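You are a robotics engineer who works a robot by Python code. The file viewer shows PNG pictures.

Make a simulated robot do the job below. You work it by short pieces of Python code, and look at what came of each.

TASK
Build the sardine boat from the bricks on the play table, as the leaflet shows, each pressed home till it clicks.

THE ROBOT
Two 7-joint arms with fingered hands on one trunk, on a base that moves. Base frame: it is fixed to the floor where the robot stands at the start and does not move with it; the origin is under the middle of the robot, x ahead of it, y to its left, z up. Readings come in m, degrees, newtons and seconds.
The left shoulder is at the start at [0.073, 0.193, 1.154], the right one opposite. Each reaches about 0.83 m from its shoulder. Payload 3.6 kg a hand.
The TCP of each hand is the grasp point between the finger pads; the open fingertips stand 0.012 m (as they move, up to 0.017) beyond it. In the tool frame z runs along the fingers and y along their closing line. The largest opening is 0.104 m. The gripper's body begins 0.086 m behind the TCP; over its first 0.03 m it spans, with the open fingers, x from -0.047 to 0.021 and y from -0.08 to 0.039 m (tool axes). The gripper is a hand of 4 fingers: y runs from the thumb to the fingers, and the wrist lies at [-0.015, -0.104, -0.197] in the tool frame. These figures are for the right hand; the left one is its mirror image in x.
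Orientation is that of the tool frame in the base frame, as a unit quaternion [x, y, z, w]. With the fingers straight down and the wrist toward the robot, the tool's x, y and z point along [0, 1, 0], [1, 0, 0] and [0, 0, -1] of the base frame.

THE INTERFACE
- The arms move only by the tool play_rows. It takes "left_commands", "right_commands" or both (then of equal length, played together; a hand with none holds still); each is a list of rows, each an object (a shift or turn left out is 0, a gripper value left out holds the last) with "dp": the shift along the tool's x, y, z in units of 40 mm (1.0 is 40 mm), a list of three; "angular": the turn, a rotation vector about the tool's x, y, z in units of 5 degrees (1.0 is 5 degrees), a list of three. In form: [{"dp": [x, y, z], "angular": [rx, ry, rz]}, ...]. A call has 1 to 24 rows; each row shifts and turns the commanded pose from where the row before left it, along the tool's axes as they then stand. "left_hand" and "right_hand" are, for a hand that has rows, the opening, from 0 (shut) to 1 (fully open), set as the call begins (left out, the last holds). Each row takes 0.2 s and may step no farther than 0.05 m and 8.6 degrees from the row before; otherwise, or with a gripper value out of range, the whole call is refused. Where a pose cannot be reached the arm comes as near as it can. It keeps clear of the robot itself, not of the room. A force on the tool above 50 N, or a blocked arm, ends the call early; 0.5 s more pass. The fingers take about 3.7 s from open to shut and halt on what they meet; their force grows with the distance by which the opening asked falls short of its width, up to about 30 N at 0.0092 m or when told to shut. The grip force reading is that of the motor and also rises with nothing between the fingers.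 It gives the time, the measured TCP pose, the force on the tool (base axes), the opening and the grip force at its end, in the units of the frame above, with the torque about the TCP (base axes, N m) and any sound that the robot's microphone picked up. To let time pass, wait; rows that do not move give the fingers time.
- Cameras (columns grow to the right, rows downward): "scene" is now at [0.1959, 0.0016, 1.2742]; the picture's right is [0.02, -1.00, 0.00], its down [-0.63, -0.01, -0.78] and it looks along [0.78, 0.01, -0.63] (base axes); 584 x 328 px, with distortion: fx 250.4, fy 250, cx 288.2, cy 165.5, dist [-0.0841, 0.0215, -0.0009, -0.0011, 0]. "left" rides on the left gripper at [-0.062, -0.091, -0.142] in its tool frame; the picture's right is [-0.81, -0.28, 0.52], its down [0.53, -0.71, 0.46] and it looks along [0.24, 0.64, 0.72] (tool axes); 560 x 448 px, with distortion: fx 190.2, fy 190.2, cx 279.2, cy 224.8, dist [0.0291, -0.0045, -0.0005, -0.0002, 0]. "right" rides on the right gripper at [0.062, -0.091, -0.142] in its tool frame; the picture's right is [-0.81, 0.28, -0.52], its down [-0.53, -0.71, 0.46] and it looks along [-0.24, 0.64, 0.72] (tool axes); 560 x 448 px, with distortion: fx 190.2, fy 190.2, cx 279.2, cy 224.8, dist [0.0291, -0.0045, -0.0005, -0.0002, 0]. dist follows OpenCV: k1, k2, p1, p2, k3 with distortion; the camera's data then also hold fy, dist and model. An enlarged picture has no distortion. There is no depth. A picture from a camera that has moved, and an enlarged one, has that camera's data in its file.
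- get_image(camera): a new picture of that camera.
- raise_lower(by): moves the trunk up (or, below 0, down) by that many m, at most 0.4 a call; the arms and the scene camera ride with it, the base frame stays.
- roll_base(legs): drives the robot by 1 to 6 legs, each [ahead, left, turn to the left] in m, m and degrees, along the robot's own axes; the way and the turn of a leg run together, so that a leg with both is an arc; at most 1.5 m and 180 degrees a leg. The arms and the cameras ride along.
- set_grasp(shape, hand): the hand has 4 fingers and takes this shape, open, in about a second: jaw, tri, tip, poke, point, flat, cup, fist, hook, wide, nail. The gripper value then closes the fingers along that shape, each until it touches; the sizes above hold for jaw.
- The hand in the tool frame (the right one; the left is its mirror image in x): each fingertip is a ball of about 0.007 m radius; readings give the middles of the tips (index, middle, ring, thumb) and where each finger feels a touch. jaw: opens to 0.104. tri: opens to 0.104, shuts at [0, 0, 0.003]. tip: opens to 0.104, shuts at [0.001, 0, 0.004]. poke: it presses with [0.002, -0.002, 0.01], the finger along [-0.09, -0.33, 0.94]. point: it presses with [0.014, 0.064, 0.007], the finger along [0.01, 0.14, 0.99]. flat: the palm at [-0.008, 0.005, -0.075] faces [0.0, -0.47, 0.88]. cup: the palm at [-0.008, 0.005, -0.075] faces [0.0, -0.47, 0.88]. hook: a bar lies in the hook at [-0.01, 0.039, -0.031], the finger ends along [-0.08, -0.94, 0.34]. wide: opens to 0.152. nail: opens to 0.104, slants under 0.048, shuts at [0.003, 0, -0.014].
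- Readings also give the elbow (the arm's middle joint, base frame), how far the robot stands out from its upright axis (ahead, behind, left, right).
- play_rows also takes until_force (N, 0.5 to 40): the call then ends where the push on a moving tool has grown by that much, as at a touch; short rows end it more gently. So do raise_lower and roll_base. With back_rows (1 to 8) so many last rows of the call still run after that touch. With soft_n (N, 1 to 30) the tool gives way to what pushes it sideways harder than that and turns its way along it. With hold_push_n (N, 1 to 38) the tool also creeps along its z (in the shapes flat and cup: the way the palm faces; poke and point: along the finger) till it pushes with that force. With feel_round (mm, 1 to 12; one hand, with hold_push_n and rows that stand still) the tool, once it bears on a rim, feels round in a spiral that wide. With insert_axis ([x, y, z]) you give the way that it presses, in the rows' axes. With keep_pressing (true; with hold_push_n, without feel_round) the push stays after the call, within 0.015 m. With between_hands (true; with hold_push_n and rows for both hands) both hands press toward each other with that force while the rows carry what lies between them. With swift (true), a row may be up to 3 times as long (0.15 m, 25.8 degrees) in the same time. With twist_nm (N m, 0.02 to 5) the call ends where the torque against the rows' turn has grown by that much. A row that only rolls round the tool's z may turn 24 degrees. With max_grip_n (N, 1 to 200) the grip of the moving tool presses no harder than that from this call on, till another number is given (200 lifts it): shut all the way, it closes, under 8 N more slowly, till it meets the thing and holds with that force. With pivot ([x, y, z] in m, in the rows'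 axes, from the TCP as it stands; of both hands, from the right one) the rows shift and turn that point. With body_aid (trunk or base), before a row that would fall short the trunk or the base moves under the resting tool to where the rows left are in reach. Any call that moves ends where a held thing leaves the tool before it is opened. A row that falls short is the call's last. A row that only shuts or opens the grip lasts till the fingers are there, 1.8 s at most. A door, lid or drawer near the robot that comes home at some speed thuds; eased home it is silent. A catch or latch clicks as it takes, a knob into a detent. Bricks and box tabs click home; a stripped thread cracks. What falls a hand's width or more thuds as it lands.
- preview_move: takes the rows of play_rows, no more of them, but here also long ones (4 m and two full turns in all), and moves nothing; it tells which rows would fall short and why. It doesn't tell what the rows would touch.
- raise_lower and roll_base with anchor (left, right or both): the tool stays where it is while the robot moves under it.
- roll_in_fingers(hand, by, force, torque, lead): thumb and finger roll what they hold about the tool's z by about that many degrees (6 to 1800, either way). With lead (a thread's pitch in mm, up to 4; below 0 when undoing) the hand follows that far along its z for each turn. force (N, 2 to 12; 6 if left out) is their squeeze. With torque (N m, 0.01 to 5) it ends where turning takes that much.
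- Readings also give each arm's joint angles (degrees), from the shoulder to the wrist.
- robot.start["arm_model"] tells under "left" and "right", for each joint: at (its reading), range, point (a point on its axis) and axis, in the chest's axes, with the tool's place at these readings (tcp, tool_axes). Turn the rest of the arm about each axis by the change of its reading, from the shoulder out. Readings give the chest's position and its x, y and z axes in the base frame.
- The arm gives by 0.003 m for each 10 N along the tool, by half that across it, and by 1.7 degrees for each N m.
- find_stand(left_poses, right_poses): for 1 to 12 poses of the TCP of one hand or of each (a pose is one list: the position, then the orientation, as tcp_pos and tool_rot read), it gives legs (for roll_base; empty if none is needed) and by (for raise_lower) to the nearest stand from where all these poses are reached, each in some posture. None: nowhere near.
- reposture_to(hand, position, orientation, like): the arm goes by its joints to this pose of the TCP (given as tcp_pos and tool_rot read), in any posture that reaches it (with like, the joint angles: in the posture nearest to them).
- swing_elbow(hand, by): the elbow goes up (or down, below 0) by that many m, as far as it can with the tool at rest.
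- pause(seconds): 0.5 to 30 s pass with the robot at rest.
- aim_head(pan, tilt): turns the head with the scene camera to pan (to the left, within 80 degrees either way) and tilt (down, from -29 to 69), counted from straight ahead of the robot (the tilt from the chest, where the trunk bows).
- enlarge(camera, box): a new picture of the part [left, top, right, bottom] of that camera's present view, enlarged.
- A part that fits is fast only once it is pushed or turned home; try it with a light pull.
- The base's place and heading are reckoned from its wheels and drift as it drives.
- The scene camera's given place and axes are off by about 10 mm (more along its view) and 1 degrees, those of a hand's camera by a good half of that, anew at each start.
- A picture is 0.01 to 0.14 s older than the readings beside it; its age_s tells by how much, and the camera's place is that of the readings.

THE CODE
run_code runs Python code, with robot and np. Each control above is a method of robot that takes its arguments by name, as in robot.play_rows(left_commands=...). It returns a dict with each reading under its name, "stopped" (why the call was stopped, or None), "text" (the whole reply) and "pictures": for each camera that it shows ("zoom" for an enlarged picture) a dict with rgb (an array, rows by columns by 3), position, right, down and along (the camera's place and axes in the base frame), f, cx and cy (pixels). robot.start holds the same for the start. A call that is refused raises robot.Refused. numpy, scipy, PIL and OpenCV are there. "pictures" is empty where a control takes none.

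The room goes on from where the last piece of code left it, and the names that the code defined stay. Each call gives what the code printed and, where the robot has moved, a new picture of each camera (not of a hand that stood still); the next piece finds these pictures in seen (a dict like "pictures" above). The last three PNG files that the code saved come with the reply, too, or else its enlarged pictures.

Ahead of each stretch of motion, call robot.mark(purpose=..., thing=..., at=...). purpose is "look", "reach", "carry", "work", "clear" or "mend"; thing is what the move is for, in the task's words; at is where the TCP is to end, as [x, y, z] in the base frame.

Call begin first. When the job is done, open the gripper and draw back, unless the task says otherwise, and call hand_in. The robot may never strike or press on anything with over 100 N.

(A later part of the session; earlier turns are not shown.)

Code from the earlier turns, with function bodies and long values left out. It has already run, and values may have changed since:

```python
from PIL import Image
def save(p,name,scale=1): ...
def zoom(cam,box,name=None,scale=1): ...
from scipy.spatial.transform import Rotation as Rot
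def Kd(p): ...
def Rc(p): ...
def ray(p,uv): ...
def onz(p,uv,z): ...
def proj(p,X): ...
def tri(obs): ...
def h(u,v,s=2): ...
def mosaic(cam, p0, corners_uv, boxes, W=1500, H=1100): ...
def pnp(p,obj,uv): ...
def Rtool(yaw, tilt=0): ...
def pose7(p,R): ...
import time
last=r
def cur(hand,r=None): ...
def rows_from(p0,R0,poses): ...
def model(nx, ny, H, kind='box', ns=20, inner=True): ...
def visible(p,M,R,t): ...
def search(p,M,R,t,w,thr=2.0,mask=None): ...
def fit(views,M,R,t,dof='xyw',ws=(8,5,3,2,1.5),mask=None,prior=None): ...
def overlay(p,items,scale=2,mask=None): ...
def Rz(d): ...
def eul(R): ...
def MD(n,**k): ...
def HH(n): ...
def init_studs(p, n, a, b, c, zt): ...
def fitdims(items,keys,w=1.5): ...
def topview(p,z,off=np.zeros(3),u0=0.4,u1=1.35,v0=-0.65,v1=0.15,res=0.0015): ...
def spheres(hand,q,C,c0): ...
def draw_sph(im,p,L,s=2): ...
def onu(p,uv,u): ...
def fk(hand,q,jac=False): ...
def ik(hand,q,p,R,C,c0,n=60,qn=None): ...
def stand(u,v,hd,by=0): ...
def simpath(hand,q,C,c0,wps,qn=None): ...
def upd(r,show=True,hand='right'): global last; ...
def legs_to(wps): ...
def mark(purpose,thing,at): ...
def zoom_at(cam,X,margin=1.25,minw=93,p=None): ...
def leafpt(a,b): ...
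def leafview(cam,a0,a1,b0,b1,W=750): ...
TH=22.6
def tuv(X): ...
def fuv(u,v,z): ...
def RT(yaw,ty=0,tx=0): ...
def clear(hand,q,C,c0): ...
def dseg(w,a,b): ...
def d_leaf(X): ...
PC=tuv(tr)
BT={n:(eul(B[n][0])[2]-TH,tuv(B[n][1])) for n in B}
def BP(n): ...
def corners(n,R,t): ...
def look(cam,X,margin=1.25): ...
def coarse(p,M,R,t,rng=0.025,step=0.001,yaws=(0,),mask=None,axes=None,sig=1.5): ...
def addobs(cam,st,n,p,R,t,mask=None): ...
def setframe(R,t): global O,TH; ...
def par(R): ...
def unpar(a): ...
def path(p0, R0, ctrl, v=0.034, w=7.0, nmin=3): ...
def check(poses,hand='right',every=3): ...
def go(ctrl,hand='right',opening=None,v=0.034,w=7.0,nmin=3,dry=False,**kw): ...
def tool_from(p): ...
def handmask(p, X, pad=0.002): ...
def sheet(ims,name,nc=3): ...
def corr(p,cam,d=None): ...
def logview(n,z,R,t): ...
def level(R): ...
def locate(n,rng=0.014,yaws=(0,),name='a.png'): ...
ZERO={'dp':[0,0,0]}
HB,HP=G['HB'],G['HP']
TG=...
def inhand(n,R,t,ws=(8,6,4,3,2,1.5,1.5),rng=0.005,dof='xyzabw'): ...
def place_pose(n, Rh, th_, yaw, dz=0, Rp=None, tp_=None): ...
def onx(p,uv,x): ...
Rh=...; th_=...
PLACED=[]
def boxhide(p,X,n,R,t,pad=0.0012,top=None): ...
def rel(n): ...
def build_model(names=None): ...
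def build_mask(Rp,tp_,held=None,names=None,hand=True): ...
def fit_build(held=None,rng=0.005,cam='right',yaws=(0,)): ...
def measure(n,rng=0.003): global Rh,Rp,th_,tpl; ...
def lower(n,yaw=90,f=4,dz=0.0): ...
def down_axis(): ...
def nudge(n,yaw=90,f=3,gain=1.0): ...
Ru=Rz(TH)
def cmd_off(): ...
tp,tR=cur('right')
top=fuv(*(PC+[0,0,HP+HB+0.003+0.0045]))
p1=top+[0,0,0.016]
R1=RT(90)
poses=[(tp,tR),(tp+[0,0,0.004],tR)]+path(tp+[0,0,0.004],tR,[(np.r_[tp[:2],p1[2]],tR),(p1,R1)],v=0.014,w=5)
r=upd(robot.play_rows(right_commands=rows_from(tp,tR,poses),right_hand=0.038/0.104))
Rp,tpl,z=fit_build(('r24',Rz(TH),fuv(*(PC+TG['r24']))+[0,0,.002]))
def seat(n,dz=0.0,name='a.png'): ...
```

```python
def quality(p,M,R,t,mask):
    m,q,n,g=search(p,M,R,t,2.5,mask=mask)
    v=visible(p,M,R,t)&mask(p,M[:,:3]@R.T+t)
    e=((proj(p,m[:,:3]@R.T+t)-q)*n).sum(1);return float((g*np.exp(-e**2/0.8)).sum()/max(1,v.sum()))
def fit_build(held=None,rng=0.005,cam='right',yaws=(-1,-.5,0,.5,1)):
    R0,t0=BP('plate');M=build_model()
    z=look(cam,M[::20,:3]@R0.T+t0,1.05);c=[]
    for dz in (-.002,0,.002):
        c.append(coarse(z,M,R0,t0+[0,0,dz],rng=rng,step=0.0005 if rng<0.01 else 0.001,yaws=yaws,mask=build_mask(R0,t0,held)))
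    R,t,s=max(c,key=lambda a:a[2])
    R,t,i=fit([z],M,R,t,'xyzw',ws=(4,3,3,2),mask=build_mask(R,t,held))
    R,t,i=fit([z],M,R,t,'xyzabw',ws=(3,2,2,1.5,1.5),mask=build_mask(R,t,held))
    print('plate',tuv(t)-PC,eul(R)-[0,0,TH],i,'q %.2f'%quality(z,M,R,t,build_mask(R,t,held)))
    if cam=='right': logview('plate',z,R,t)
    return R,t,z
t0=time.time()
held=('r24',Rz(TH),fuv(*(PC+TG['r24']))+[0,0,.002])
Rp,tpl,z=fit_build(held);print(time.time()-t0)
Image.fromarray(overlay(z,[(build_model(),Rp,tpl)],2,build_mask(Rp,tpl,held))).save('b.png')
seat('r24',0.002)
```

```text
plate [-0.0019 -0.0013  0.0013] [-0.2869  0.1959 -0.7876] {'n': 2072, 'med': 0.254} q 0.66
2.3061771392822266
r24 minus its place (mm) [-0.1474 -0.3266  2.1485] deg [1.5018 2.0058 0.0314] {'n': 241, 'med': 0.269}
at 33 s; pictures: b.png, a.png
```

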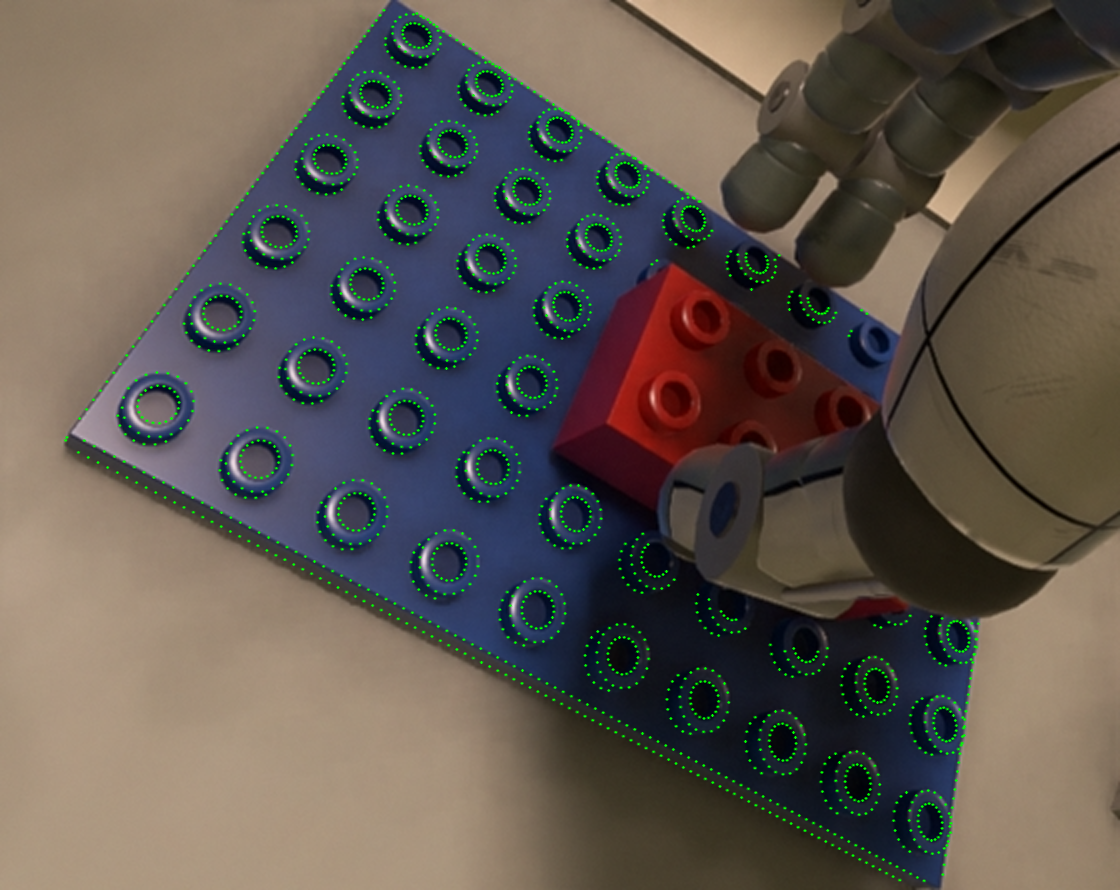

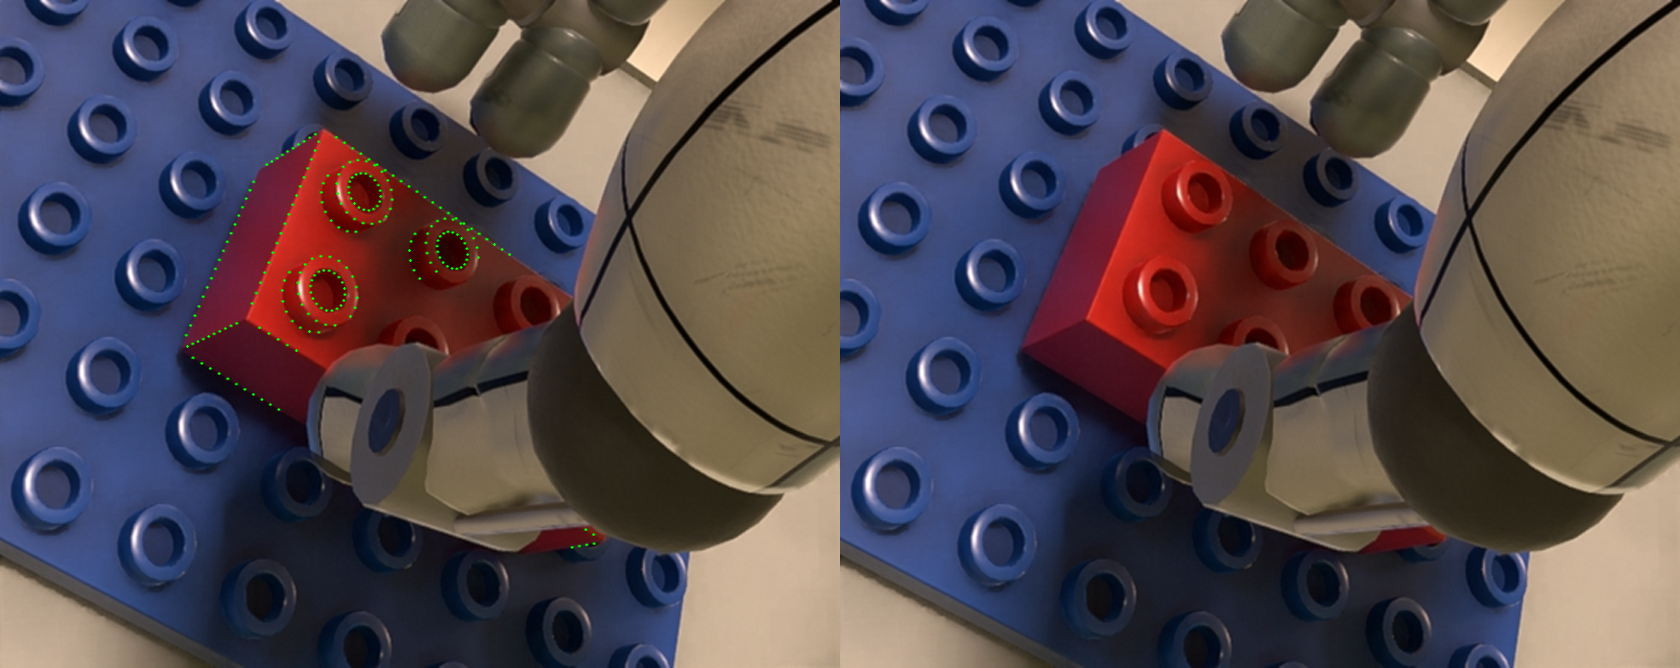

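```python
setframe(level(Rp),tpl)
r=upd(robot.play_rows(right_commands=[ZERO],right_hand=0,max_grip_n=10));print(r['right_fingertips'])
r=upd(robot.play_rows(right_commands=[ZERO]*9,hold_push_n=32,insert_axis=down_axis()));print(r['right_fingertips'])
Rp,tpl,z=fit_build(held);seat('r24',0.0005)
```

```text
t 35.0 stop None uvz [ 0.6495 -0.2766  0.771 ] yaw 91.2 F [-0.8, -1.2, 0.5] T [-0.01, 0.02, 0.02] open 0.0001 grip 4.4
  q [59.1, 28.3, -28.0, 87.8, 71.8, -88.6, -66.9] elbow [ 0.3916 -0.4661  0.9263] wall 0.076 elbow leaf 0.085 knuckle
   {'left_mean force': [0.16, 0.07, 0.04], 'right_mean force': [0.09, -0.07, -0.01], "right joints allow a turn about the tool's z of": [190.0, -130.0]}
[[0.0075, 0.0039, 0.0045], [-0.0085, 0.0031, 0.0042], [-0.0247, -0.007, -0.0567], [0.0004, -0.0057, 0.003]]
t 37.0 stop None uvz [ 0.6493 -0.2753  0.7663] yaw 91.2 F [-5.9, -4.3, 32.1] T [-0.1, 0.2, 0.0] open 0.0001 grip 10.2
  q [59.0, 28.0, -28.1, 86.6, 71.9, -87.9, -67.9] elbow [ 0.3921 -0.4629  0.9286] wall 0.079 elbow leaf 0.083 knuckle
   {'left_mean force': [0.08, 0.01, -0.04], 'right_mean force': [-3.73, -3.59, 24.27], 'right_touch': [[0.0057, 0.0034, 0.0099], None, None, [0.0029, -0.0054, 0.0076]], "right joints allow a turn about the tool's z of": [180.0, -130.0]}
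[[0.0078, 0.0022, 0.0042], [-0.0099, 0.0007, 0.0034], [-0.0248, -0.0056, -0.0643], [0.0, -0.005, 0.0024]]
plate [ 0.0005  0.0005 -0.0001] [-0.1398  0.0344 -0.0109] {'n': 2137, 'med': 0.26} q 0.68
r24 minus its place (mm) [ 0.1633 -0.0714  0.4888] deg [ 0.2899 -1.0928 -0.2016] {'n': 229, 'med': 0.259}
at 37 s; pictures: scene, right, a.png
```

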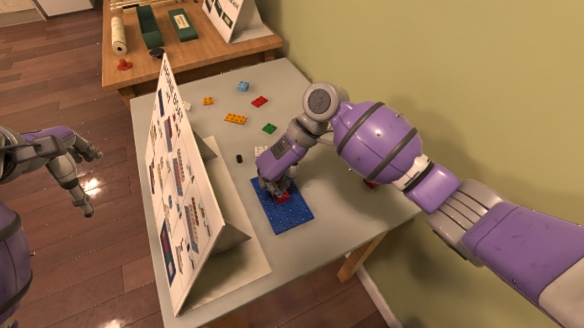

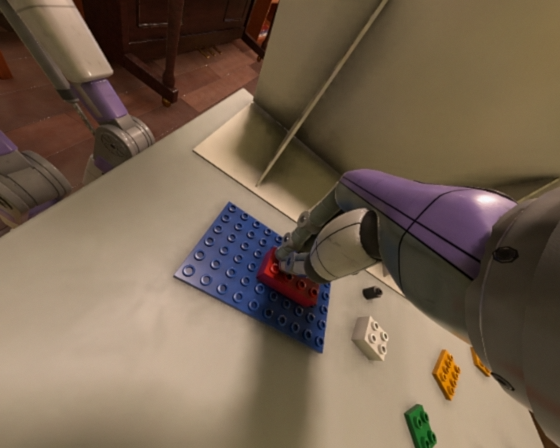

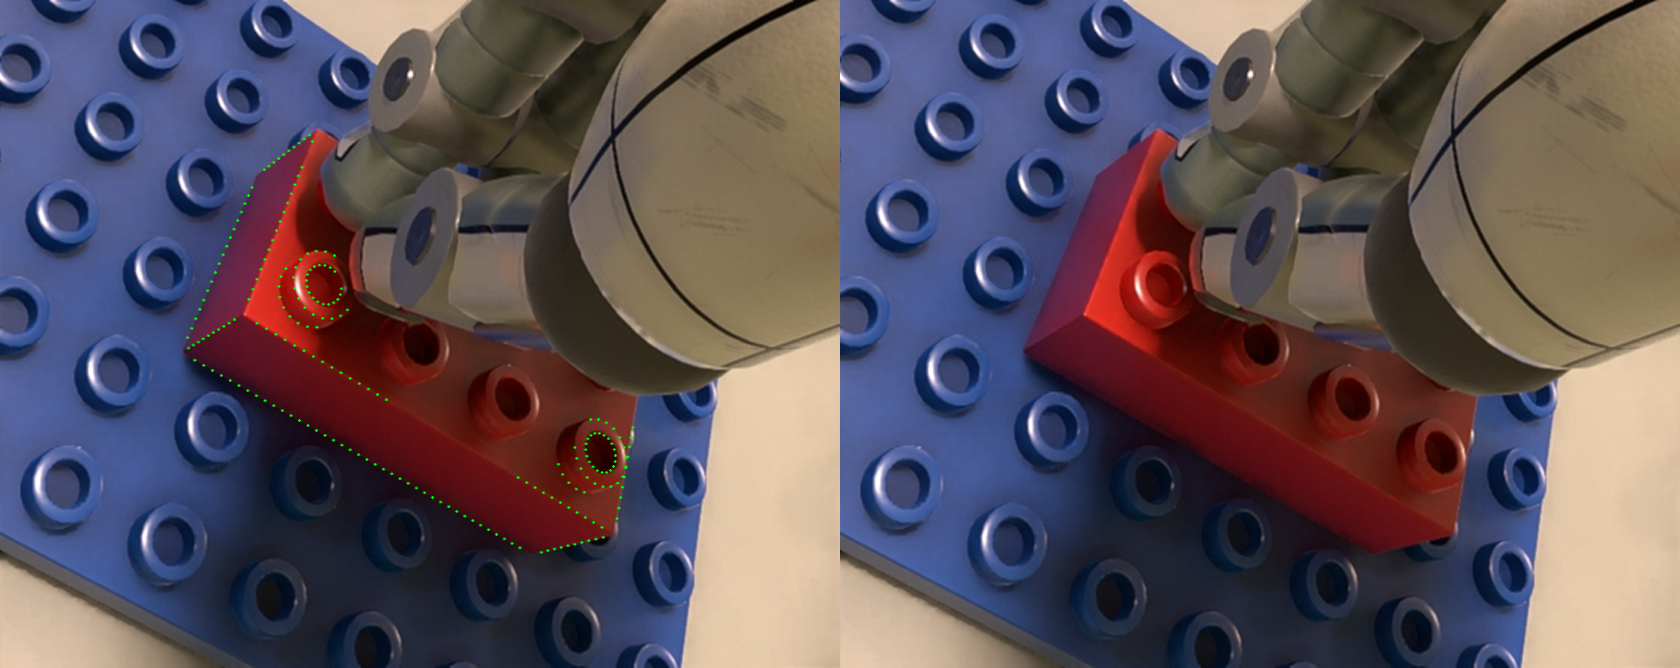

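```python
print([l for l in last['text'].split('\n') if 'click' in l or 'sound' in l])
def cmd_pose():
    def f(dp): return np.array(robot.preview_move(right_commands=[{'dp':dp}])['right fingertips at the last pose, as now bent (base frame)'])
    a=f([0,0,0]);x=(f([10,0,0])-a).mean(0);z=(a-f([0,0,-10])).mean(0)
    Uu,_,Vt=np.linalg.svd(np.c_[x,np.cross(z,x)/0.4,z]);R=Uu@Vt
    return (a-np.array(last['right_fingertips'])@R.T).mean(0),R
def go(ctrl,opening=None,v=0.034,w=7.0,nmin=3,dry=False,pre=(),**kw):
    p0,R0=cmd_pose();ps,Rs_=(pre[-1] if len(pre) else (p0,R0))
    poses=list(pre)+path(ps,Rs_,ctrl,v,w,nmin)
    if len(poses)>24 and len(pre)+len(path(ps,Rs_,ctrl,v*1.2,8.4,nmin))<=24: poses=list(pre)+path(ps,Rs_,ctrl,v*1.2,8.4,nmin)
    rows=rows_from(p0,R0,poses)
    if dry:
        check(poses);sub=poses if len(poses)<=24 else poses[::-2][::-1]
        print(len(rows),robot.preview_move(right_commands=rows_from(p0,R0,sub))['text'].split('\n')[0]);return
    if opening is not None: kw['right_hand']=float(np.clip(opening/0.104,0,1))
    for i in range(0,len(rows),24):
        r=upd(robot.play_rows(right_commands=rows[i:i+24],**kw));kw.pop('right_hand',None)
        if r['stopped']: break
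    return r
pc,Rcm=cmd_pose();tp,tR=cur('right');print(pc-tp,par(Rcm)-par(tR))
p1=fuv(*(PC+[0.033,0,HP+HB+0.0175]))
mark('work','red 2x4 brick',p1)
r=go([(tp+[0,0,0.008],Rcm),(p1+[0,0,0.005],RT(90)),(p1,RT(90))],v=0.016)
r=upd(robot.play_rows(right_commands=[ZERO]*8,hold_push_n=32,insert_axis=down_axis()));print(r['right_fingertips'])
Rp,tpl,z=fit_build(held);seat('r24',0.0)
```

```text
[]
[ 0.0009 -0.0009 -0.0154] [-0.1013  0.3336  0.4238 -0.0002]
t 38.4 stop None uvz [ 0.6832 -0.2782  0.7667] yaw 90.2 F [-0.7, 0.2, -0.1] T [0.01, -0.01, 0.04] open 0.0001 grip 3.0
  q [64.5, 25.2, -28.9, 77.5, 71.4, -88.0, -70.7] elbow [ 0.416  -0.4483  0.9393] wall 0.090 elbow leaf 0.110 knuckle
   {"right joints allow a turn about the tool's z of": [200.0, -110.0]}
t 40.5 stop None uvz [ 0.6847 -0.2793  0.7657] yaw 90.1 F [-1.0, -6.5, 29.4] T [-0.22, -0.09, -0.03] open 0.0001 grip 10.5
  q [64.5, 25.1, -29.0, 77.0, 71.0, -87.3, -71.4] elbow [ 0.4163 -0.4493  0.9378] wall 0.091 elbow leaf 0.111 knuckle
   {'left_mean force': [0.07, -0.1, -0.3], 'right_mean force': [-1.23, -5.92, 25.59], 'right_touch': [None, None, None, [-0.0023, -0.0044, 0.0089]], "right joints allow a turn about the tool's z of": [210.0, -110.0], 'heard': 'click'}
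[[0.0092, 0.0023, 0.0048], [-0.0076, 0.0011, 0.0044], [-0.0252, -0.0049, -0.063], [0.0004, -0.0041, 0.0028]]
plate [0.0007 0.0007 0.0003] [-0.1417  0.2427  0.1491] {'n': 2112, 'med': 0.255} q 0.67
r24 minus its place (mm) [-0.0614 -0.1868  0.6226] deg [0.5443 0.0489 0.0132] {'n': 377, 'med': 0.263}
at 41 s; pictures: scene, right, a.png
```

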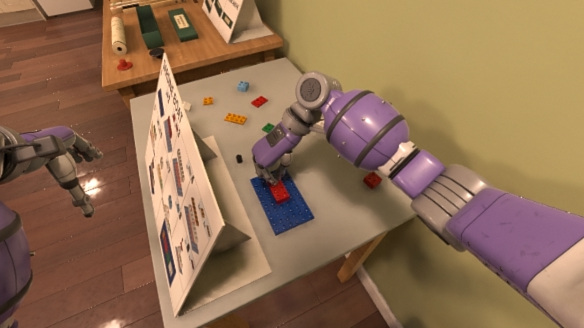

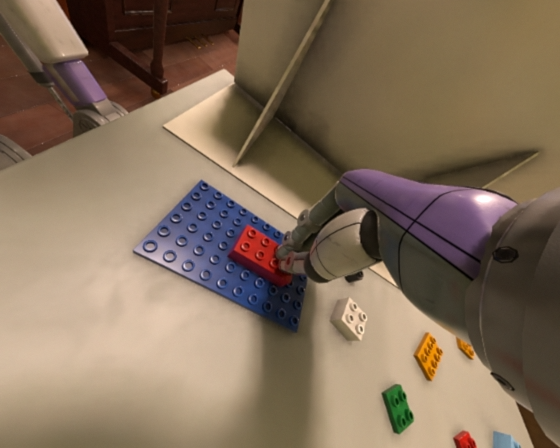

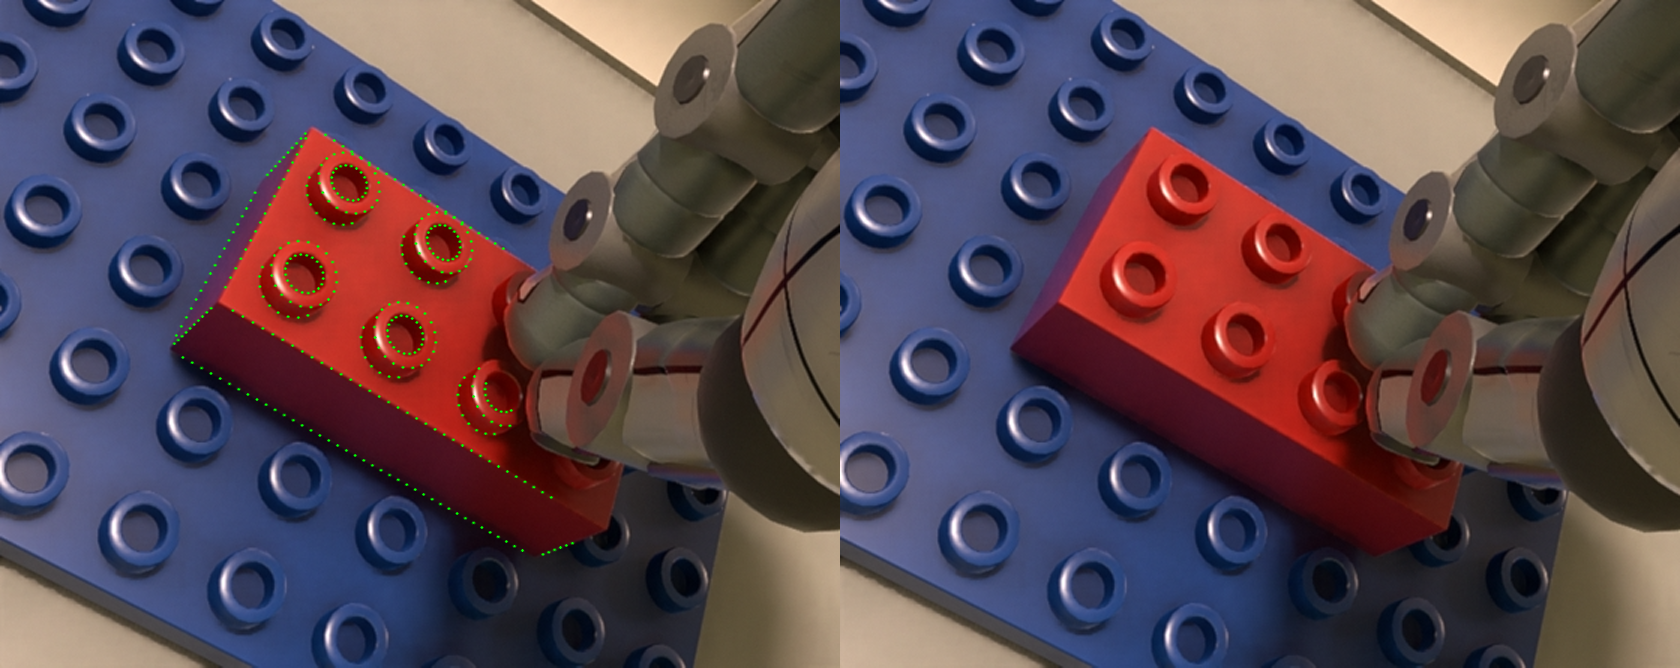

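```python
def seat(n,dz=0.0,name='a.png'):
    R,t=rel(n);R=Rp@R;t=tpl+Rp@(t+[0,0,dz])
    z=look('right',corners(n,R,t),1.5);mk=build_mask(Rp,tpl,names=[k for k in PLACED if k!=n])
    R,t,i=fit([z],MD(n),R,t,'zab',ws=(8,6,4,3,2,1.5,1.5),mask=mk)
    e=eul(Rp.T@R);e[2]=(e[2]+45)%90-45
    print(n,'on grid: height (mm) %.2f'%(1000*(Rp.T@(t-tpl)-TG[n])[2]),'tilt',e[:2],i,'q %.2f'%quality(z,MD(n),R,t,mk))
    if name: sheet([overlay(z,[(MD(n),R,t)],1.25,mk),overlay(z,[],1.25)],name)
seat('r24',name=None);PLACED.append('r24')
tp,tR=cur('right');R,t=BP('r22')
for yaw,ty in ((10.2,-6),(10.2,-12),(-79.8,0)):
    Rg=RT(yaw,ty);pg=t+[0,0,0.05];print(yaw,ty)
    go([(tp+[0,0,0.05],tR),(pg+[0,0,0.04],Rg),(pg,Rg),(pg-[0,0,.03],Rg)],dry=True)
```

```text
r24 on grid: height (mm) 0.29 tilt [0.5782 0.0864] {'n': 373, 'med': 0.261} q 0.68
10.2 -6
2 [ 0.672 -0.309  0.8  ] [ 60.  31. -23.  89.  71. -87. -59.] err 0.0000 elbow [ 0.388 -0.48   0.939] wall 0.060 elbow leaf 0.134 knuckle
5 [ 0.65  -0.364  0.814] [ 48.  39. -14. 103.  67. -80. -42.] err 0.0000 elbow [ 0.33  -0.518  0.937] wall 0.022 elbow leaf 0.181 knuckle
8 [ 0.628 -0.42   0.814] [ 34.  44.  -3. 112.  60. -74. -26.] err 0.0000 elbow [ 0.273 -0.538  0.939] wall 0.002 elbow leaf 0.233 knuckle
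11 [ 0.605 -0.475  0.809] [ 23.  44.   8. 117.  49. -71. -11.] err 0.0000 elbow [ 0.227 -0.54   0.937] wall -0.000 elbow leaf 0.257 cam
14 [ 0.594 -0.504  0.756] [ 17.  39.   9. 112.  40. -64.  -8.] err 0.0000 elbow [ 0.202 -0.519  0.92 ] wall 0.016 fore leaf 0.278 cam
15 [ 0.594 -0.504  0.743] [ 17.  38.   9. 111.  39. -62.  -9.] err 0.0000 elbow [ 0.201 -0.515  0.917] wall 0.018 fore leaf 0.282 cam
16 every row is in reach
10.2 -12
2 [ 0.672 -0.309  0.8  ] [ 59.  31. -23.  90.  71. -86. -59.] err 0.0000 elbow [ 0.386 -0.481  0.938] wall 0.059 elbow leaf 0.134 knuckle
5 [ 0.65  -0.364  0.814] [ 47.  40. -13. 105.  66. -79. -42.] err 0.0000 elbow [ 0.325 -0.519  0.936] wall 0.021 elbow leaf 0.179 knuckle
8 [ 0.628 -0.42   0.814] [ 33.  44.  -3. 114.  56. -72. -26.] err 0.0000 elbow [ 0.267 -0.538  0.937] wall 0.002 elbow leaf 0.229 knuckle
11 [ 0.605 -0.475  0.809] [ 22.  43.   7. 120.  42. -70. -11.] err 0.0000 elbow [ 0.223 -0.536  0.933] wall 0.004 elbow leaf 0.247 cam
14 [ 0.594 -0.504  0.756] [ 16.  38.   7. 115.  31. -64.  -6.] err 0.0000 elbow [ 0.199 -0.513  0.916] wall 0.027 elbow leaf 0.268 cam
15 [ 0.594 -0.504  0.743] [ 16.  37.   7. 113.  30. -62.  -7.] err 0.0000 elbow [ 0.198 -0.509  0.913] wall 0.031 elbow leaf 0.268 cam
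16 every row is in reach
-79.8 0
2 [ 0.676 -0.3    0.794] [ 59.  30. -23.  90.  68. -84. -53.] err 0.0000 elbow [ 0.386 -0.475  0.933] wall 0.065 elbow leaf 0.132 knuckle
5 [ 0.663 -0.333  0.809] [ 49.  35. -16. 104.  58. -78. -28.] err 0.0000 elbow [ 0.339 -0.497  0.924] wall 0.043 elbow leaf 0.165 knuckle
8 [ 0.65  -0.365  0.814] [ 40.  36. -10. 115.  43. -77.  -4.] err 0.0000 elbow [ 0.301 -0.501  0.913] wall 0.039 elbow leaf 0.166 cam
11 [ 0.637 -0.397  0.814] [ 34.  32.  -5. 121.  26. -83.  17.] err 0.0000 elbow [ 0.277 -0.487  0.898] wall 0.053 elbow leaf 0.155 cam
14 [ 0.624 -0.43   0.813] [ 32.  27.  -3. 124.   9. -91.  34.] err 0.0000 elbow [ 0.27  -0.463  0.883] wall 0.077 elbow leaf 0.156 cam
17 [ 0.611 -0.462  0.811] [  33.   22.   -2.  123.   -6. -101.   48.] err 0.0000 elbow [ 0.278 -0.438  0.873] wall 0.080 knuckle leaf 0.173 cam
20 [ 0.598 -0.494  0.804] [  36.   18.    0.  117.  -18. -109.   61.] err 0.0000 elbow [ 0.295 -0.417  0.868] wall 0.046 knuckle leaf 0.195 fore
23 [ 0.594 -0.504  0.743] [  33.   15.    1.  108.  -22. -102.   70.] err 0.0000 elbow [ 0.282 -0.401  0.861] wall 0.037 knuckle leaf 0.200 fore
24 every row is in reach
at 41 s; pictures: scene, 231_zoom.png
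```

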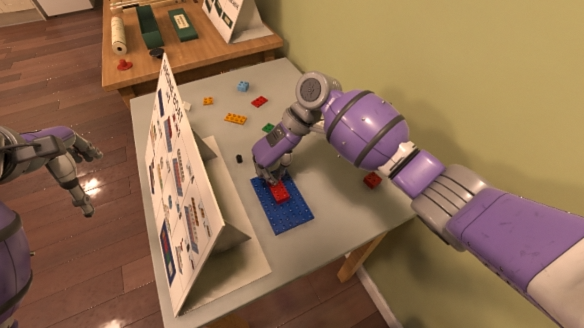

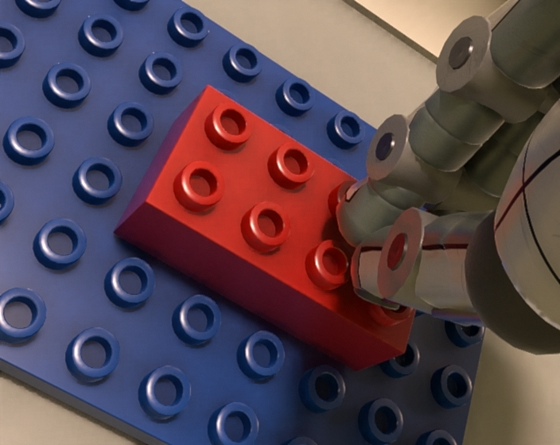

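```python
def swivel(q,dz,C,c0,hand='right'):
    q=np.array(q,float);a,b,pts=fk(hand,q);p=C@a+c0;R=C@b;z0=(C@pts[3])[2]
    for it in range(200):
        a,b,pts,ax=fk(hand,q,True);J=np.c_[np.cross(ax,a-pts),0.2*ax].T;nv=np.linalg.svd(J)[2][-1]
        z=(C@pts[3])[2];s=np.sign(((C@fk(hand,q+0.1*nv)[2][3])[2]-z)*dz)
        if abs(z-z0)>=abs(dz): break
        q,_=ik(hand,q+s*nv*0.7,p,R,C,c0)
    return q
def check(poses,hand='right',every=3,q=None,body=None):
    q=last[hand+'_joint angles'] if q is None else q
    C,c0=body or (np.array(last['chest axes']).T,np.array(last['chest position']))
    for j,(p,R) in enumerate(poses):
        q,e=ik(hand,q,p,R,C,c0)
        if j%every==every-1 or j==len(poses)-1: print(j,tuv(p).round(3),np.round(q),'err %.4f'%e,'elbow',tuv(C@fk(hand,q)[2][3]+c0).round(3),clear(hand,q,C,c0))
    return q
C=np.array(last['chest axes']).T;c0=np.array(last['chest position'])
Rg=RT(10.2,-8);pg=t+[0,0,0.05]
for dz in (0,-0.03):
    q=swivel(last['right_joint angles'],dz,C,c0) if dz else last['right_joint angles'];print(dz,np.round(q))
    q=check(path(tp,tR,[(tp+[0,0,0.05],tR),(fuv(.63,-.38,.81),RT(20,-8)),(pg+[0,0,0.03],Rg),(pg,Rg),(pg-[0,0,.03],Rg)]),q=q)
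    ph=fuv(*(PC+[-.032,0,.045]))
    q=check(path(pg-[0,0,.03],Rg,[(pg+[0,0,.02],Rg),(fuv(.61,-.38,.79),RT(25,-8)),(ph+[0,0,0.025],RT(90,-8)),(ph,RT(90,-8))]),q=q)
```

```text
0 [ 64.  25. -29.  77.  71. -87. -71.]
2 [ 0.675 -0.297  0.806] [ 60.  30. -24.  91.  69. -86. -55.] err 0.0000 elbow [ 0.39  -0.476  0.937] wall 0.064 elbow leaf 0.128 knuckle
5 [ 0.659 -0.326  0.813] [ 49.  35. -17. 106.  60. -79. -35.] err 0.0000 elbow [ 0.341 -0.499  0.926] wall 0.041 elbow leaf 0.151 knuckle
8 [ 0.642 -0.359  0.811] [ 39.  37. -11. 116.  46. -76. -16.] err 0.0000 elbow [ 0.297 -0.507  0.917] wall 0.033 elbow leaf 0.175 cam
11 [ 0.618 -0.421  0.808] [ 28.  39.  -2. 122.  35. -76.  -1.] err 0.0000 elbow [ 0.25  -0.515  0.915] wall 0.025 elbow leaf 0.194 cam
14 [ 0.594 -0.504  0.783] [ 17.  42.  10. 117.  39. -67.  -4.] err 0.0000 elbow [ 0.204 -0.529  0.929] wall 0.011 elbow leaf 0.267 cam
16 [ 0.594 -0.504  0.743] [ 16.  39.   7. 112.  36. -61.  -7.] err 0.0000 elbow [ 0.2   -0.517  0.919] wall 0.021 fore leaf 0.277 cam
2 [ 0.6   -0.459  0.791] [ 21.  41.   4. 121.  37. -70.  -4.] err 0.0000 elbow [ 0.218 -0.524  0.923] wall 0.016 elbow leaf 0.230 cam
5 [ 0.61  -0.376  0.791] [ 29.  40.  -8. 121.  42. -71. -13.] err 0.0000 elbow [ 0.252 -0.518  0.918] wall 0.022 elbow leaf 0.181 knuckle
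8 [ 0.613 -0.334  0.792] [ 37.  42. -16. 117.  55. -70. -30.] err 0.0000 elbow [ 0.283 -0.523  0.927] wall 0.017 elbow leaf 0.134 knuckle
11 [ 0.616 -0.301  0.79 ] [ 45.  40. -23. 110.  67. -75. -49.] err 0.0000 elbow [ 0.319 -0.517  0.932] wall 0.023 elbow leaf 0.097 knuckle
14 [ 0.618 -0.278  0.769] [ 50.  37. -29. 102.  72. -78. -65.] err 0.0000 elbow [ 0.343 -0.501  0.929] wall 0.039 elbow leaf 0.068 knuckle
-0.03 [  60.   10.   -6.   77.   50. -102.  -80.]
2 [ 0.675 -0.297  0.806] [  55.   11.   -1.   91.   49. -104.  -66.] err 0.0000 elbow [ 0.392 -0.387  0.898] wall 0.139 fore leaf 0.128 knuckle
5 [ 0.659 -0.326  0.813] [  46.   11.    5.  106.   41. -100.  -52.] err 0.0000 elbow [ 0.35  -0.386  0.876] wall 0.132 fore leaf 0.151 knuckle
8 [ 0.642 -0.359  0.811] [ 39.   9.  10. 116.  31. -95. -40.] err 0.0000 elbow [ 0.311 -0.375  0.861] wall 0.134 fore leaf 0.175 cam
11 [ 0.618 -0.421  0.808] [ 33.   8.  17. 122.  22. -92. -31.] err 0.0000 elbow [ 0.279 -0.371  0.854] wall 0.112 wrist leaf 0.194 cam
14 [ 0.594 -0.504  0.783] [ 29.  11.  28. 117.  27. -86. -34.] err 0.0000 elbow [ 0.255 -0.393  0.856] wall 0.043 wrist leaf 0.265 fore
16 [ 0.594 -0.504  0.743] [ 27.   9.  27. 112.  26. -79. -37.] err 0.0000 elbow [ 0.244 -0.383  0.853] wall 0.043 wrist leaf 0.267 fore
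2 [ 0.6   -0.459  0.791] [ 29.   9.  23. 121.  25. -89. -34.] err 0.0000 elbow [ 0.257 -0.381  0.853] wall 0.078 wrist leaf 0.230 cam
5 [ 0.61  -0.376  0.791] [ 30.   8.  12. 121.  29. -91. -41.] err 0.0000 elbow [ 0.265 -0.373  0.852] wall 0.130 wrist leaf 0.181 knuckle
8 [ 0.613 -0.334  0.792] [ 34.  12.   7. 117.  40. -95. -52.] err 0.0000 elbow [ 0.286 -0.389  0.858] wall 0.132 fore leaf 0.134 knuckle
11 [ 0.616 -0.301  0.79 ] [ 40.  14.   0. 110.  50. -99. -64.] err 0.0000 elbow [ 0.314 -0.401  0.868] wall 0.134 fore leaf 0.097 knuckle
14 [ 0.618 -0.278  0.769] [  43.   15.   -5.  102.   54. -100.  -76.] err 0.0000 elbow [ 0.332 -0.402  0.873] wall 0.138 elbow leaf 0.068 knuckle
at 41 s; pictures: none, as the robot has not moved
```

```python
mark('reach','red 2x2 brick',t+[0,0,0.02])
r=go([(tp+[0,0,0.04],tR),(fuv(.655,-.335,.805),RT(50,-4))],opening=0.052)
r=upd(robot.swing_elbow(hand='right',by=-0.04))
go([(pg+[0,0,0.03],Rg),(pg,Rg)],dry=True)
if tuv(last['right_elbow'])[1]>-0.46:
    r=go([(pg+[0,0,0.03],Rg),(pg,Rg)]);print(cur('right')[0]-pg)
    Rb,tb=locate('r22',rng=0.008,yaws=(-1,0,1))
```

```text
t 42.6 stop None uvz [ 0.6545 -0.3356  0.8061] yaw 50.1 F [-0.3, 0.4, 0.7] T [-0.02, 0.01, -0.01] open 0.0511 grip 0.0
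  q [44.7, 35.9, -15.1, 109.2, 55.2, -76.4, -28.6] elbow [ 0.3233 -0.5025  0.9203] wall 0.040 elbow leaf 0.157 knuckle
   {"right joints allow a turn about the tool's z of": [160.0, -170.0]}
t 43.7 stop None uvz [ 0.6554 -0.3356  0.8045] yaw 50.4 F [0.1, 0.1, -0.1] T [0.0, -0.04, 0.0] open 0.0511 grip 0.1
  q [42.3, 21.6, -2.4, 109.0, 46.6, -88.5, -38.6] elbow [ 0.3272 -0.4391  0.8809] wall 0.103 elbow leaf 0.157 knuckle
2 [ 0.633 -0.395  0.803] [ 34.  24.   6. 115.  43. -86. -32.] err 0.0000 elbow [ 0.284 -0.45   0.879] wall 0.082 fore leaf 0.209 knuckle
5 [ 0.603 -0.477  0.793] [ 25.  24.  18. 118.  36. -82. -24.] err 0.0000 elbow [ 0.238 -0.452  0.876] wall 0.056 fore leaf 0.250 cam
7 [ 0.594 -0.504  0.773] [ 23.  22.  20. 116.  32. -78. -23.] err 0.0000 elbow [ 0.224 -0.445  0.873] wall 0.043 wrist leaf 0.269 cam
8 every row is in reach
t 45.6 stop None uvz [ 0.5922 -0.5045  0.7732] yaw 10.4 F [-0.4, -0.1, -0.5] T [0.0, 0.02, 0.01] open 0.0511 grip 0.0
  q [22.2, 22.1, 20.5, 116.3, 32.4, -78.0, -23.0] elbow [ 0.2232 -0.4475  0.873 ] wall 0.044 wrist leaf 0.267 cam
   {"right joints allow a turn about the tool's z of": [250.0, -200.0]}
[-0.001  -0.001  -0.0002]
r22 [ 0.597  -0.5036  0.7229] diff [ 0.0034  0.0003 -0.0005] yaw -79.66 {'n': 320, 'med': 0.491}
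at 46 s; pictures: scene, right, a.png
```

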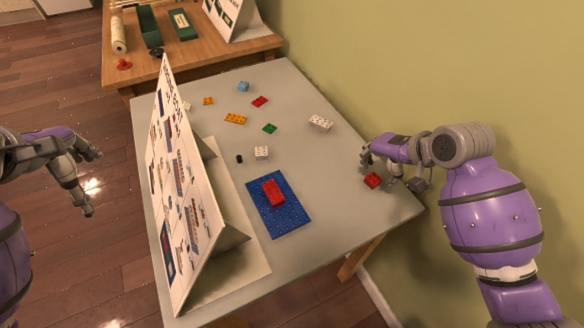

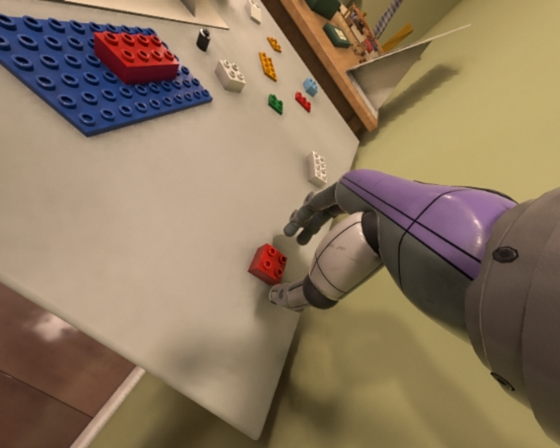

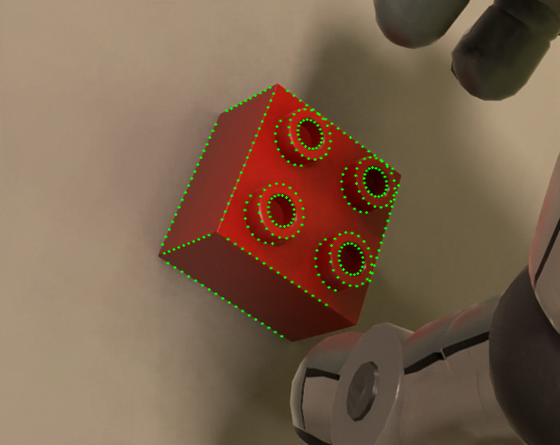

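```python
def relgo(ctrl,v=0.015,w=6,**kw):
    tp,tR=cur('right');return upd(robot.play_rows(right_commands=rows_from(tp,tR,path(tp,tR,ctrl,v,w)),**kw))
def grasp_R(Rb,yaw,ty=0,tx=0):
    a=eul(Rb)[2]-TH;return RT(yaw+((a-yaw+45)%90-45),ty,tx)
def grasp(n,Rb,tb,yaw,ty=0,tx=0,hz=0.0195,offx=0.0,grip=12):
    global Rh,th_
    Rg=grasp_R(Rb,yaw,ty,tx);ofs=np.array([0,0,hz])+offx*np.r_[Rg[:2,0],0]-0.004*np.r_[Rg[:2,2],0];pg=tb+ofs
    r=relgo([(pg+[0,0,0.015],Rg),(pg,Rg)])
    if r['stopped']: return
    Rh,th_,z=inhand(n,Rb,tb,ws=(5,4,3,2,1.5,1.5),dof='xyzw');tp,tR=cur('right');d=tR@th_+ofs;print('left to go',d)
    rows=[ZERO] if np.abs(d).max()<0.0012 else rows_from(tp,tR,[(tp+d,tR)])+[ZERO]*6
    r=upd(robot.play_rows(right_commands=rows,right_hand=0,max_grip_n=grip));print(r['right_fingertips'])
    Rh,th_,z=inhand(n,tR@Rh,tp+tR@th_,ws=(6,5,4,3,2,1.5,1.5))
    tp,tR=cur('right');Image.fromarray(overlay(z,[(MD(n),tR@Rh,tp+tR@th_)],1.25,handmask)).save('a.png')
grasp('r22',Rb,tb,10,-5)
```

```text
t 46.7 stop None uvz [ 0.5964 -0.5015  0.7428] yaw 10.4 F [-0.4, -0.2, 0.2] T [0.01, 0.03, 0.01] open 0.0511 grip 0.0
  q [22.3, 21.1, 19.8, 110.2, 34.2, -73.4, -25.3] elbow [ 0.2259 -0.4429  0.8706] wall 0.037 wrist leaf 0.280 cam
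   {"right joints allow a turn about the tool's z of": [240.0, -190.0]}
r22 in hand [ 0.0021 -0.0006  0.02  ] world tilt/yaw [  0.       0.     -79.7429] {'n': 264, 'med': 0.497}
left to go [-0.0008  0.0002 -0.0006]
t 48.6 stop None uvz [ 0.5964 -0.5013  0.7431] yaw 10.4 F [-0.6, 0.9, -0.5] T [0.0, 0.0, 0.0] open 0.0272 grip 12.4
  q [22.3, 21.1, 19.9, 110.3, 34.2, -73.4, -25.3] elbow [ 0.2259 -0.4429  0.8706] wall 0.036 wrist leaf 0.280 cam
   {'left_mean force': [0.02, -0.14, -0.05], 'right_mean force': [0.28, -0.11, 0.11], 'right_touch': [[0.0091, 0.0138, 0.0046], [-0.0094, 0.0141, 0.0037], None, [0.0, -0.0174, 0.0034]], "right joints allow a turn about the tool's z of": [240.0, -190.0]}
[[0.0093, 0.0187, 0.0045], [-0.0092, 0.0187, 0.0044], [-0.0254, -0.007, -0.0605], [-0.001, -0.0219, 0.0031]]
r22 in hand [ 0.0015 -0.0011  0.0196] world tilt/yaw [ -0.0553  -0.5221 -79.9254] {'n': 186, 'med': 0.427}
at 49 s; pictures: scene, right, a.png
```

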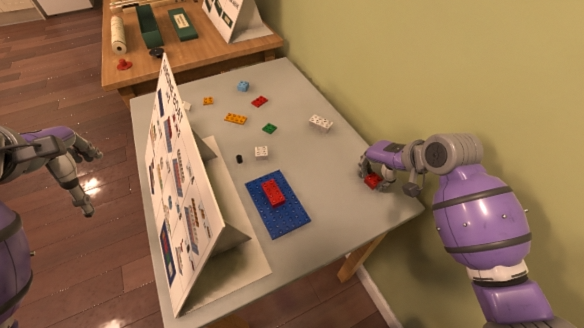

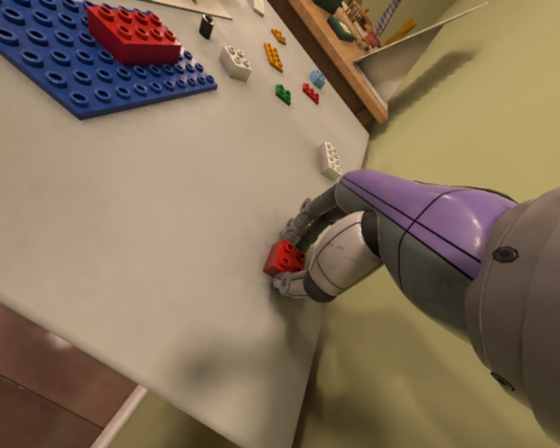

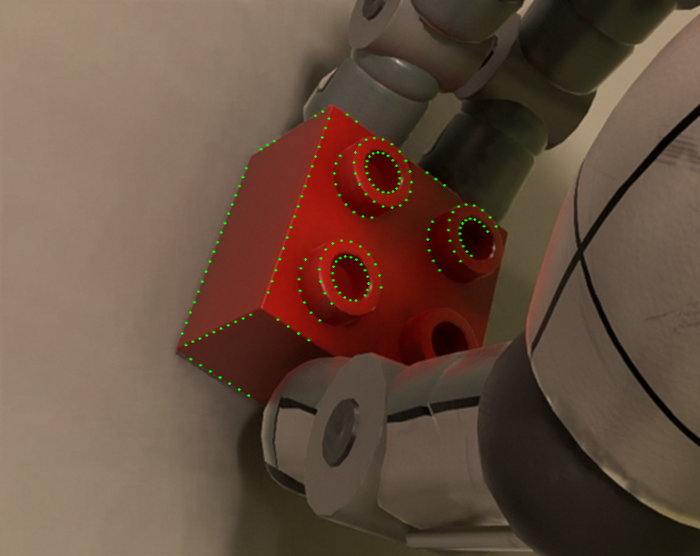

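```python
tp,tR=cur('right')
ph,Rt=place_pose('r22',Rh,th_,90,0.011)
mark('carry','red 2x2 brick',ph-[0,0,0.011]);ph=ph+Rz(TH)@[-0.005,0,0]
r=go([(tp+[0,0,0.05],tR),(fuv(.60,-.39,.795),RT(35,-5)),(ph+[0,0,0.035],Rt),(ph,Rt)],v=0.03)
measure('r22')
```

```text
t 52.3 stop None uvz [ 0.6116 -0.2768  0.7603] yaw 90.4 F [0.0, 0.4, -0.4] T [0.02, 0.01, 0.0] open 0.0262 grip 11.6
  q [45.5, 24.3, -15.5, 100.4, 62.9, -92.2, -69.2] elbow [ 0.3375 -0.4499  0.8901] wall 0.095 elbow leaf 0.063 knuckle
   {'right_touch': [[0.0093, 0.0143, 0.0039], [-0.0095, 0.014, 0.0046], None, [0.0006, -0.0167, 0.0033]], "right joints allow a turn about the tool's z of": [90.0, -150.0]}
r22 in hand [ 0.0019 -0.002   0.0186] world tilt/yaw [-0.3299 -1.3112 -0.5696] {'n': 196, 'med': 0.371}
plate [-0.0031 -0.0027 -0.0006] [ 0.0871 -0.0626  2.2543] {'n': 1259, 'med': 0.258} q 0.43
brick minus its place (mm) [-3.0978  3.6278 11.7971] deg [-0.42   -1.253  -2.8219]
at 52 s; pictures: scene, right, a.png
```

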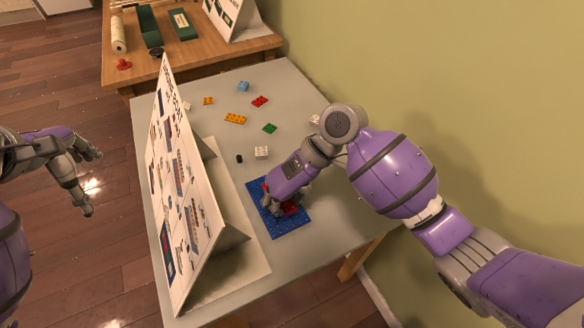

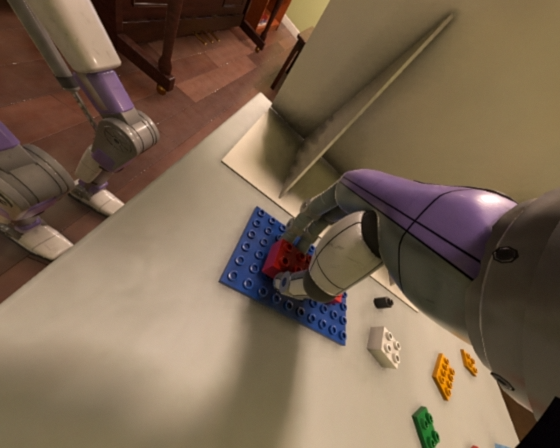

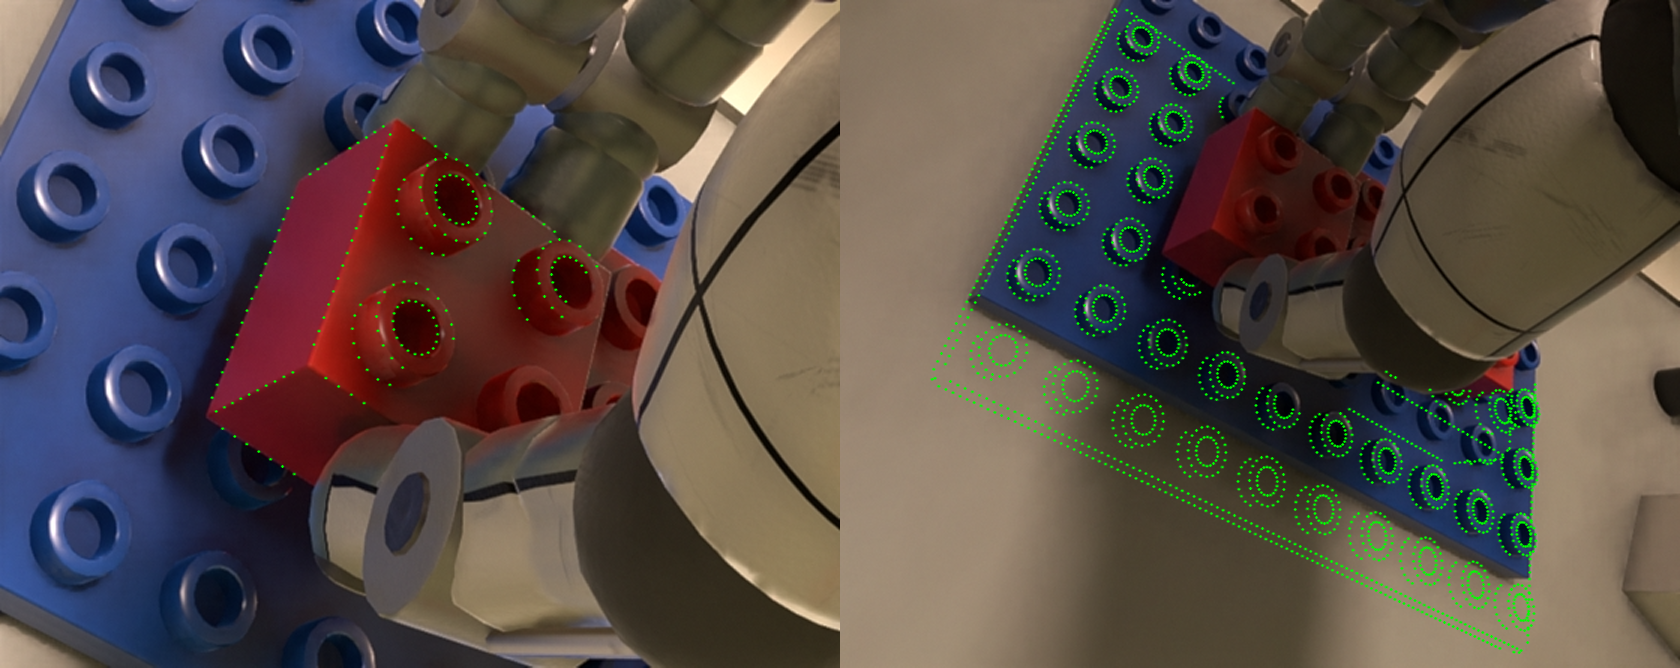

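```python
def fit_build(held=None,rng=0.02,cam='right',yaws=(-3,-2,-1,0,1,2,3),store=True):
    R0,t0=BP('plate');M=build_model()
    z=look(cam,M[::20,:3]@R0.T+t0,1.15)
    hm=cam=='right'
    R1,t1,s=coarse(z,M,R0,t0,rng=rng,step=0.001,yaws=yaws,mask=build_mask(R0,t0,held,hand=hm),sig=2)
    c=[coarse(z,M,R1,t1+[0,0,dz],rng=0.003,step=0.0005,yaws=(-.5,0,.5),mask=build_mask(R1,t1,held,hand=hm)) for dz in (-.002,0,.002)]
    R,t,s=max(c,key=lambda a:a[2])
    R,t,i=fit([z],M,R,t,'xyzw',ws=(4,3,3,2),mask=build_mask(R,t,held,hand=hm))
    c=[t+R@[a*.016,b*.016,0] for a in (-1,0,1) for b in (-1,0,1)];qs=[quality(z,M,R,k,build_mask(R,k,held,hand=hm)) for k in c];t=c[int(np.argmax(qs))]
    R,t,i=fit([z],M,R,t,'xyzabw',ws=(3,2,2,1.5,1.5),mask=build_mask(R,t,held,hand=hm))
    print('plate moved',tuv(t)-BT['plate'][1],eul(R)-[0,0,TH+BT['plate'][0]],i,'q %.2f (next best %.2f)'%(quality(z,M,R,t,build_mask(R,t,held,hand=hm)),sorted(qs)[-2]))
    if store and hm: BT['plate']=(eul(R)[2]-TH,np.r_[tuv(t)[:2],0.5*tuv(t)[2]+0.5*BT['plate'][1][2]])
    return R,t,z
def PW(u,v,z): R,t=BP('plate');return t+R@np.array([u,v,z])
BT['plate']=(2.25,PC+[-0.0037,0.0133,0])
measure('r22');print(BT['plate'])
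```

```text
r22 in hand [ 0.0019 -0.002   0.0187] world tilt/yaw [-0.3382 -1.3224 -0.5652] {'n': 196, 'med': 0.408}
plate moved [ 0.     -0.     -0.0006] [ 0.0723 -0.0807 -0.0206] {'n': 1598, 'med': 0.252} q 0.72 (next best 0.54)
brick minus its place (mm) [ -3.0975 -12.3305  11.7741] deg [-0.4144 -1.2453 -2.7929]
(np.float64(2.229385480820085), array([ 0.6459, -0.265 ,  0.7237]))
at 52 s; pictures: a.png
```

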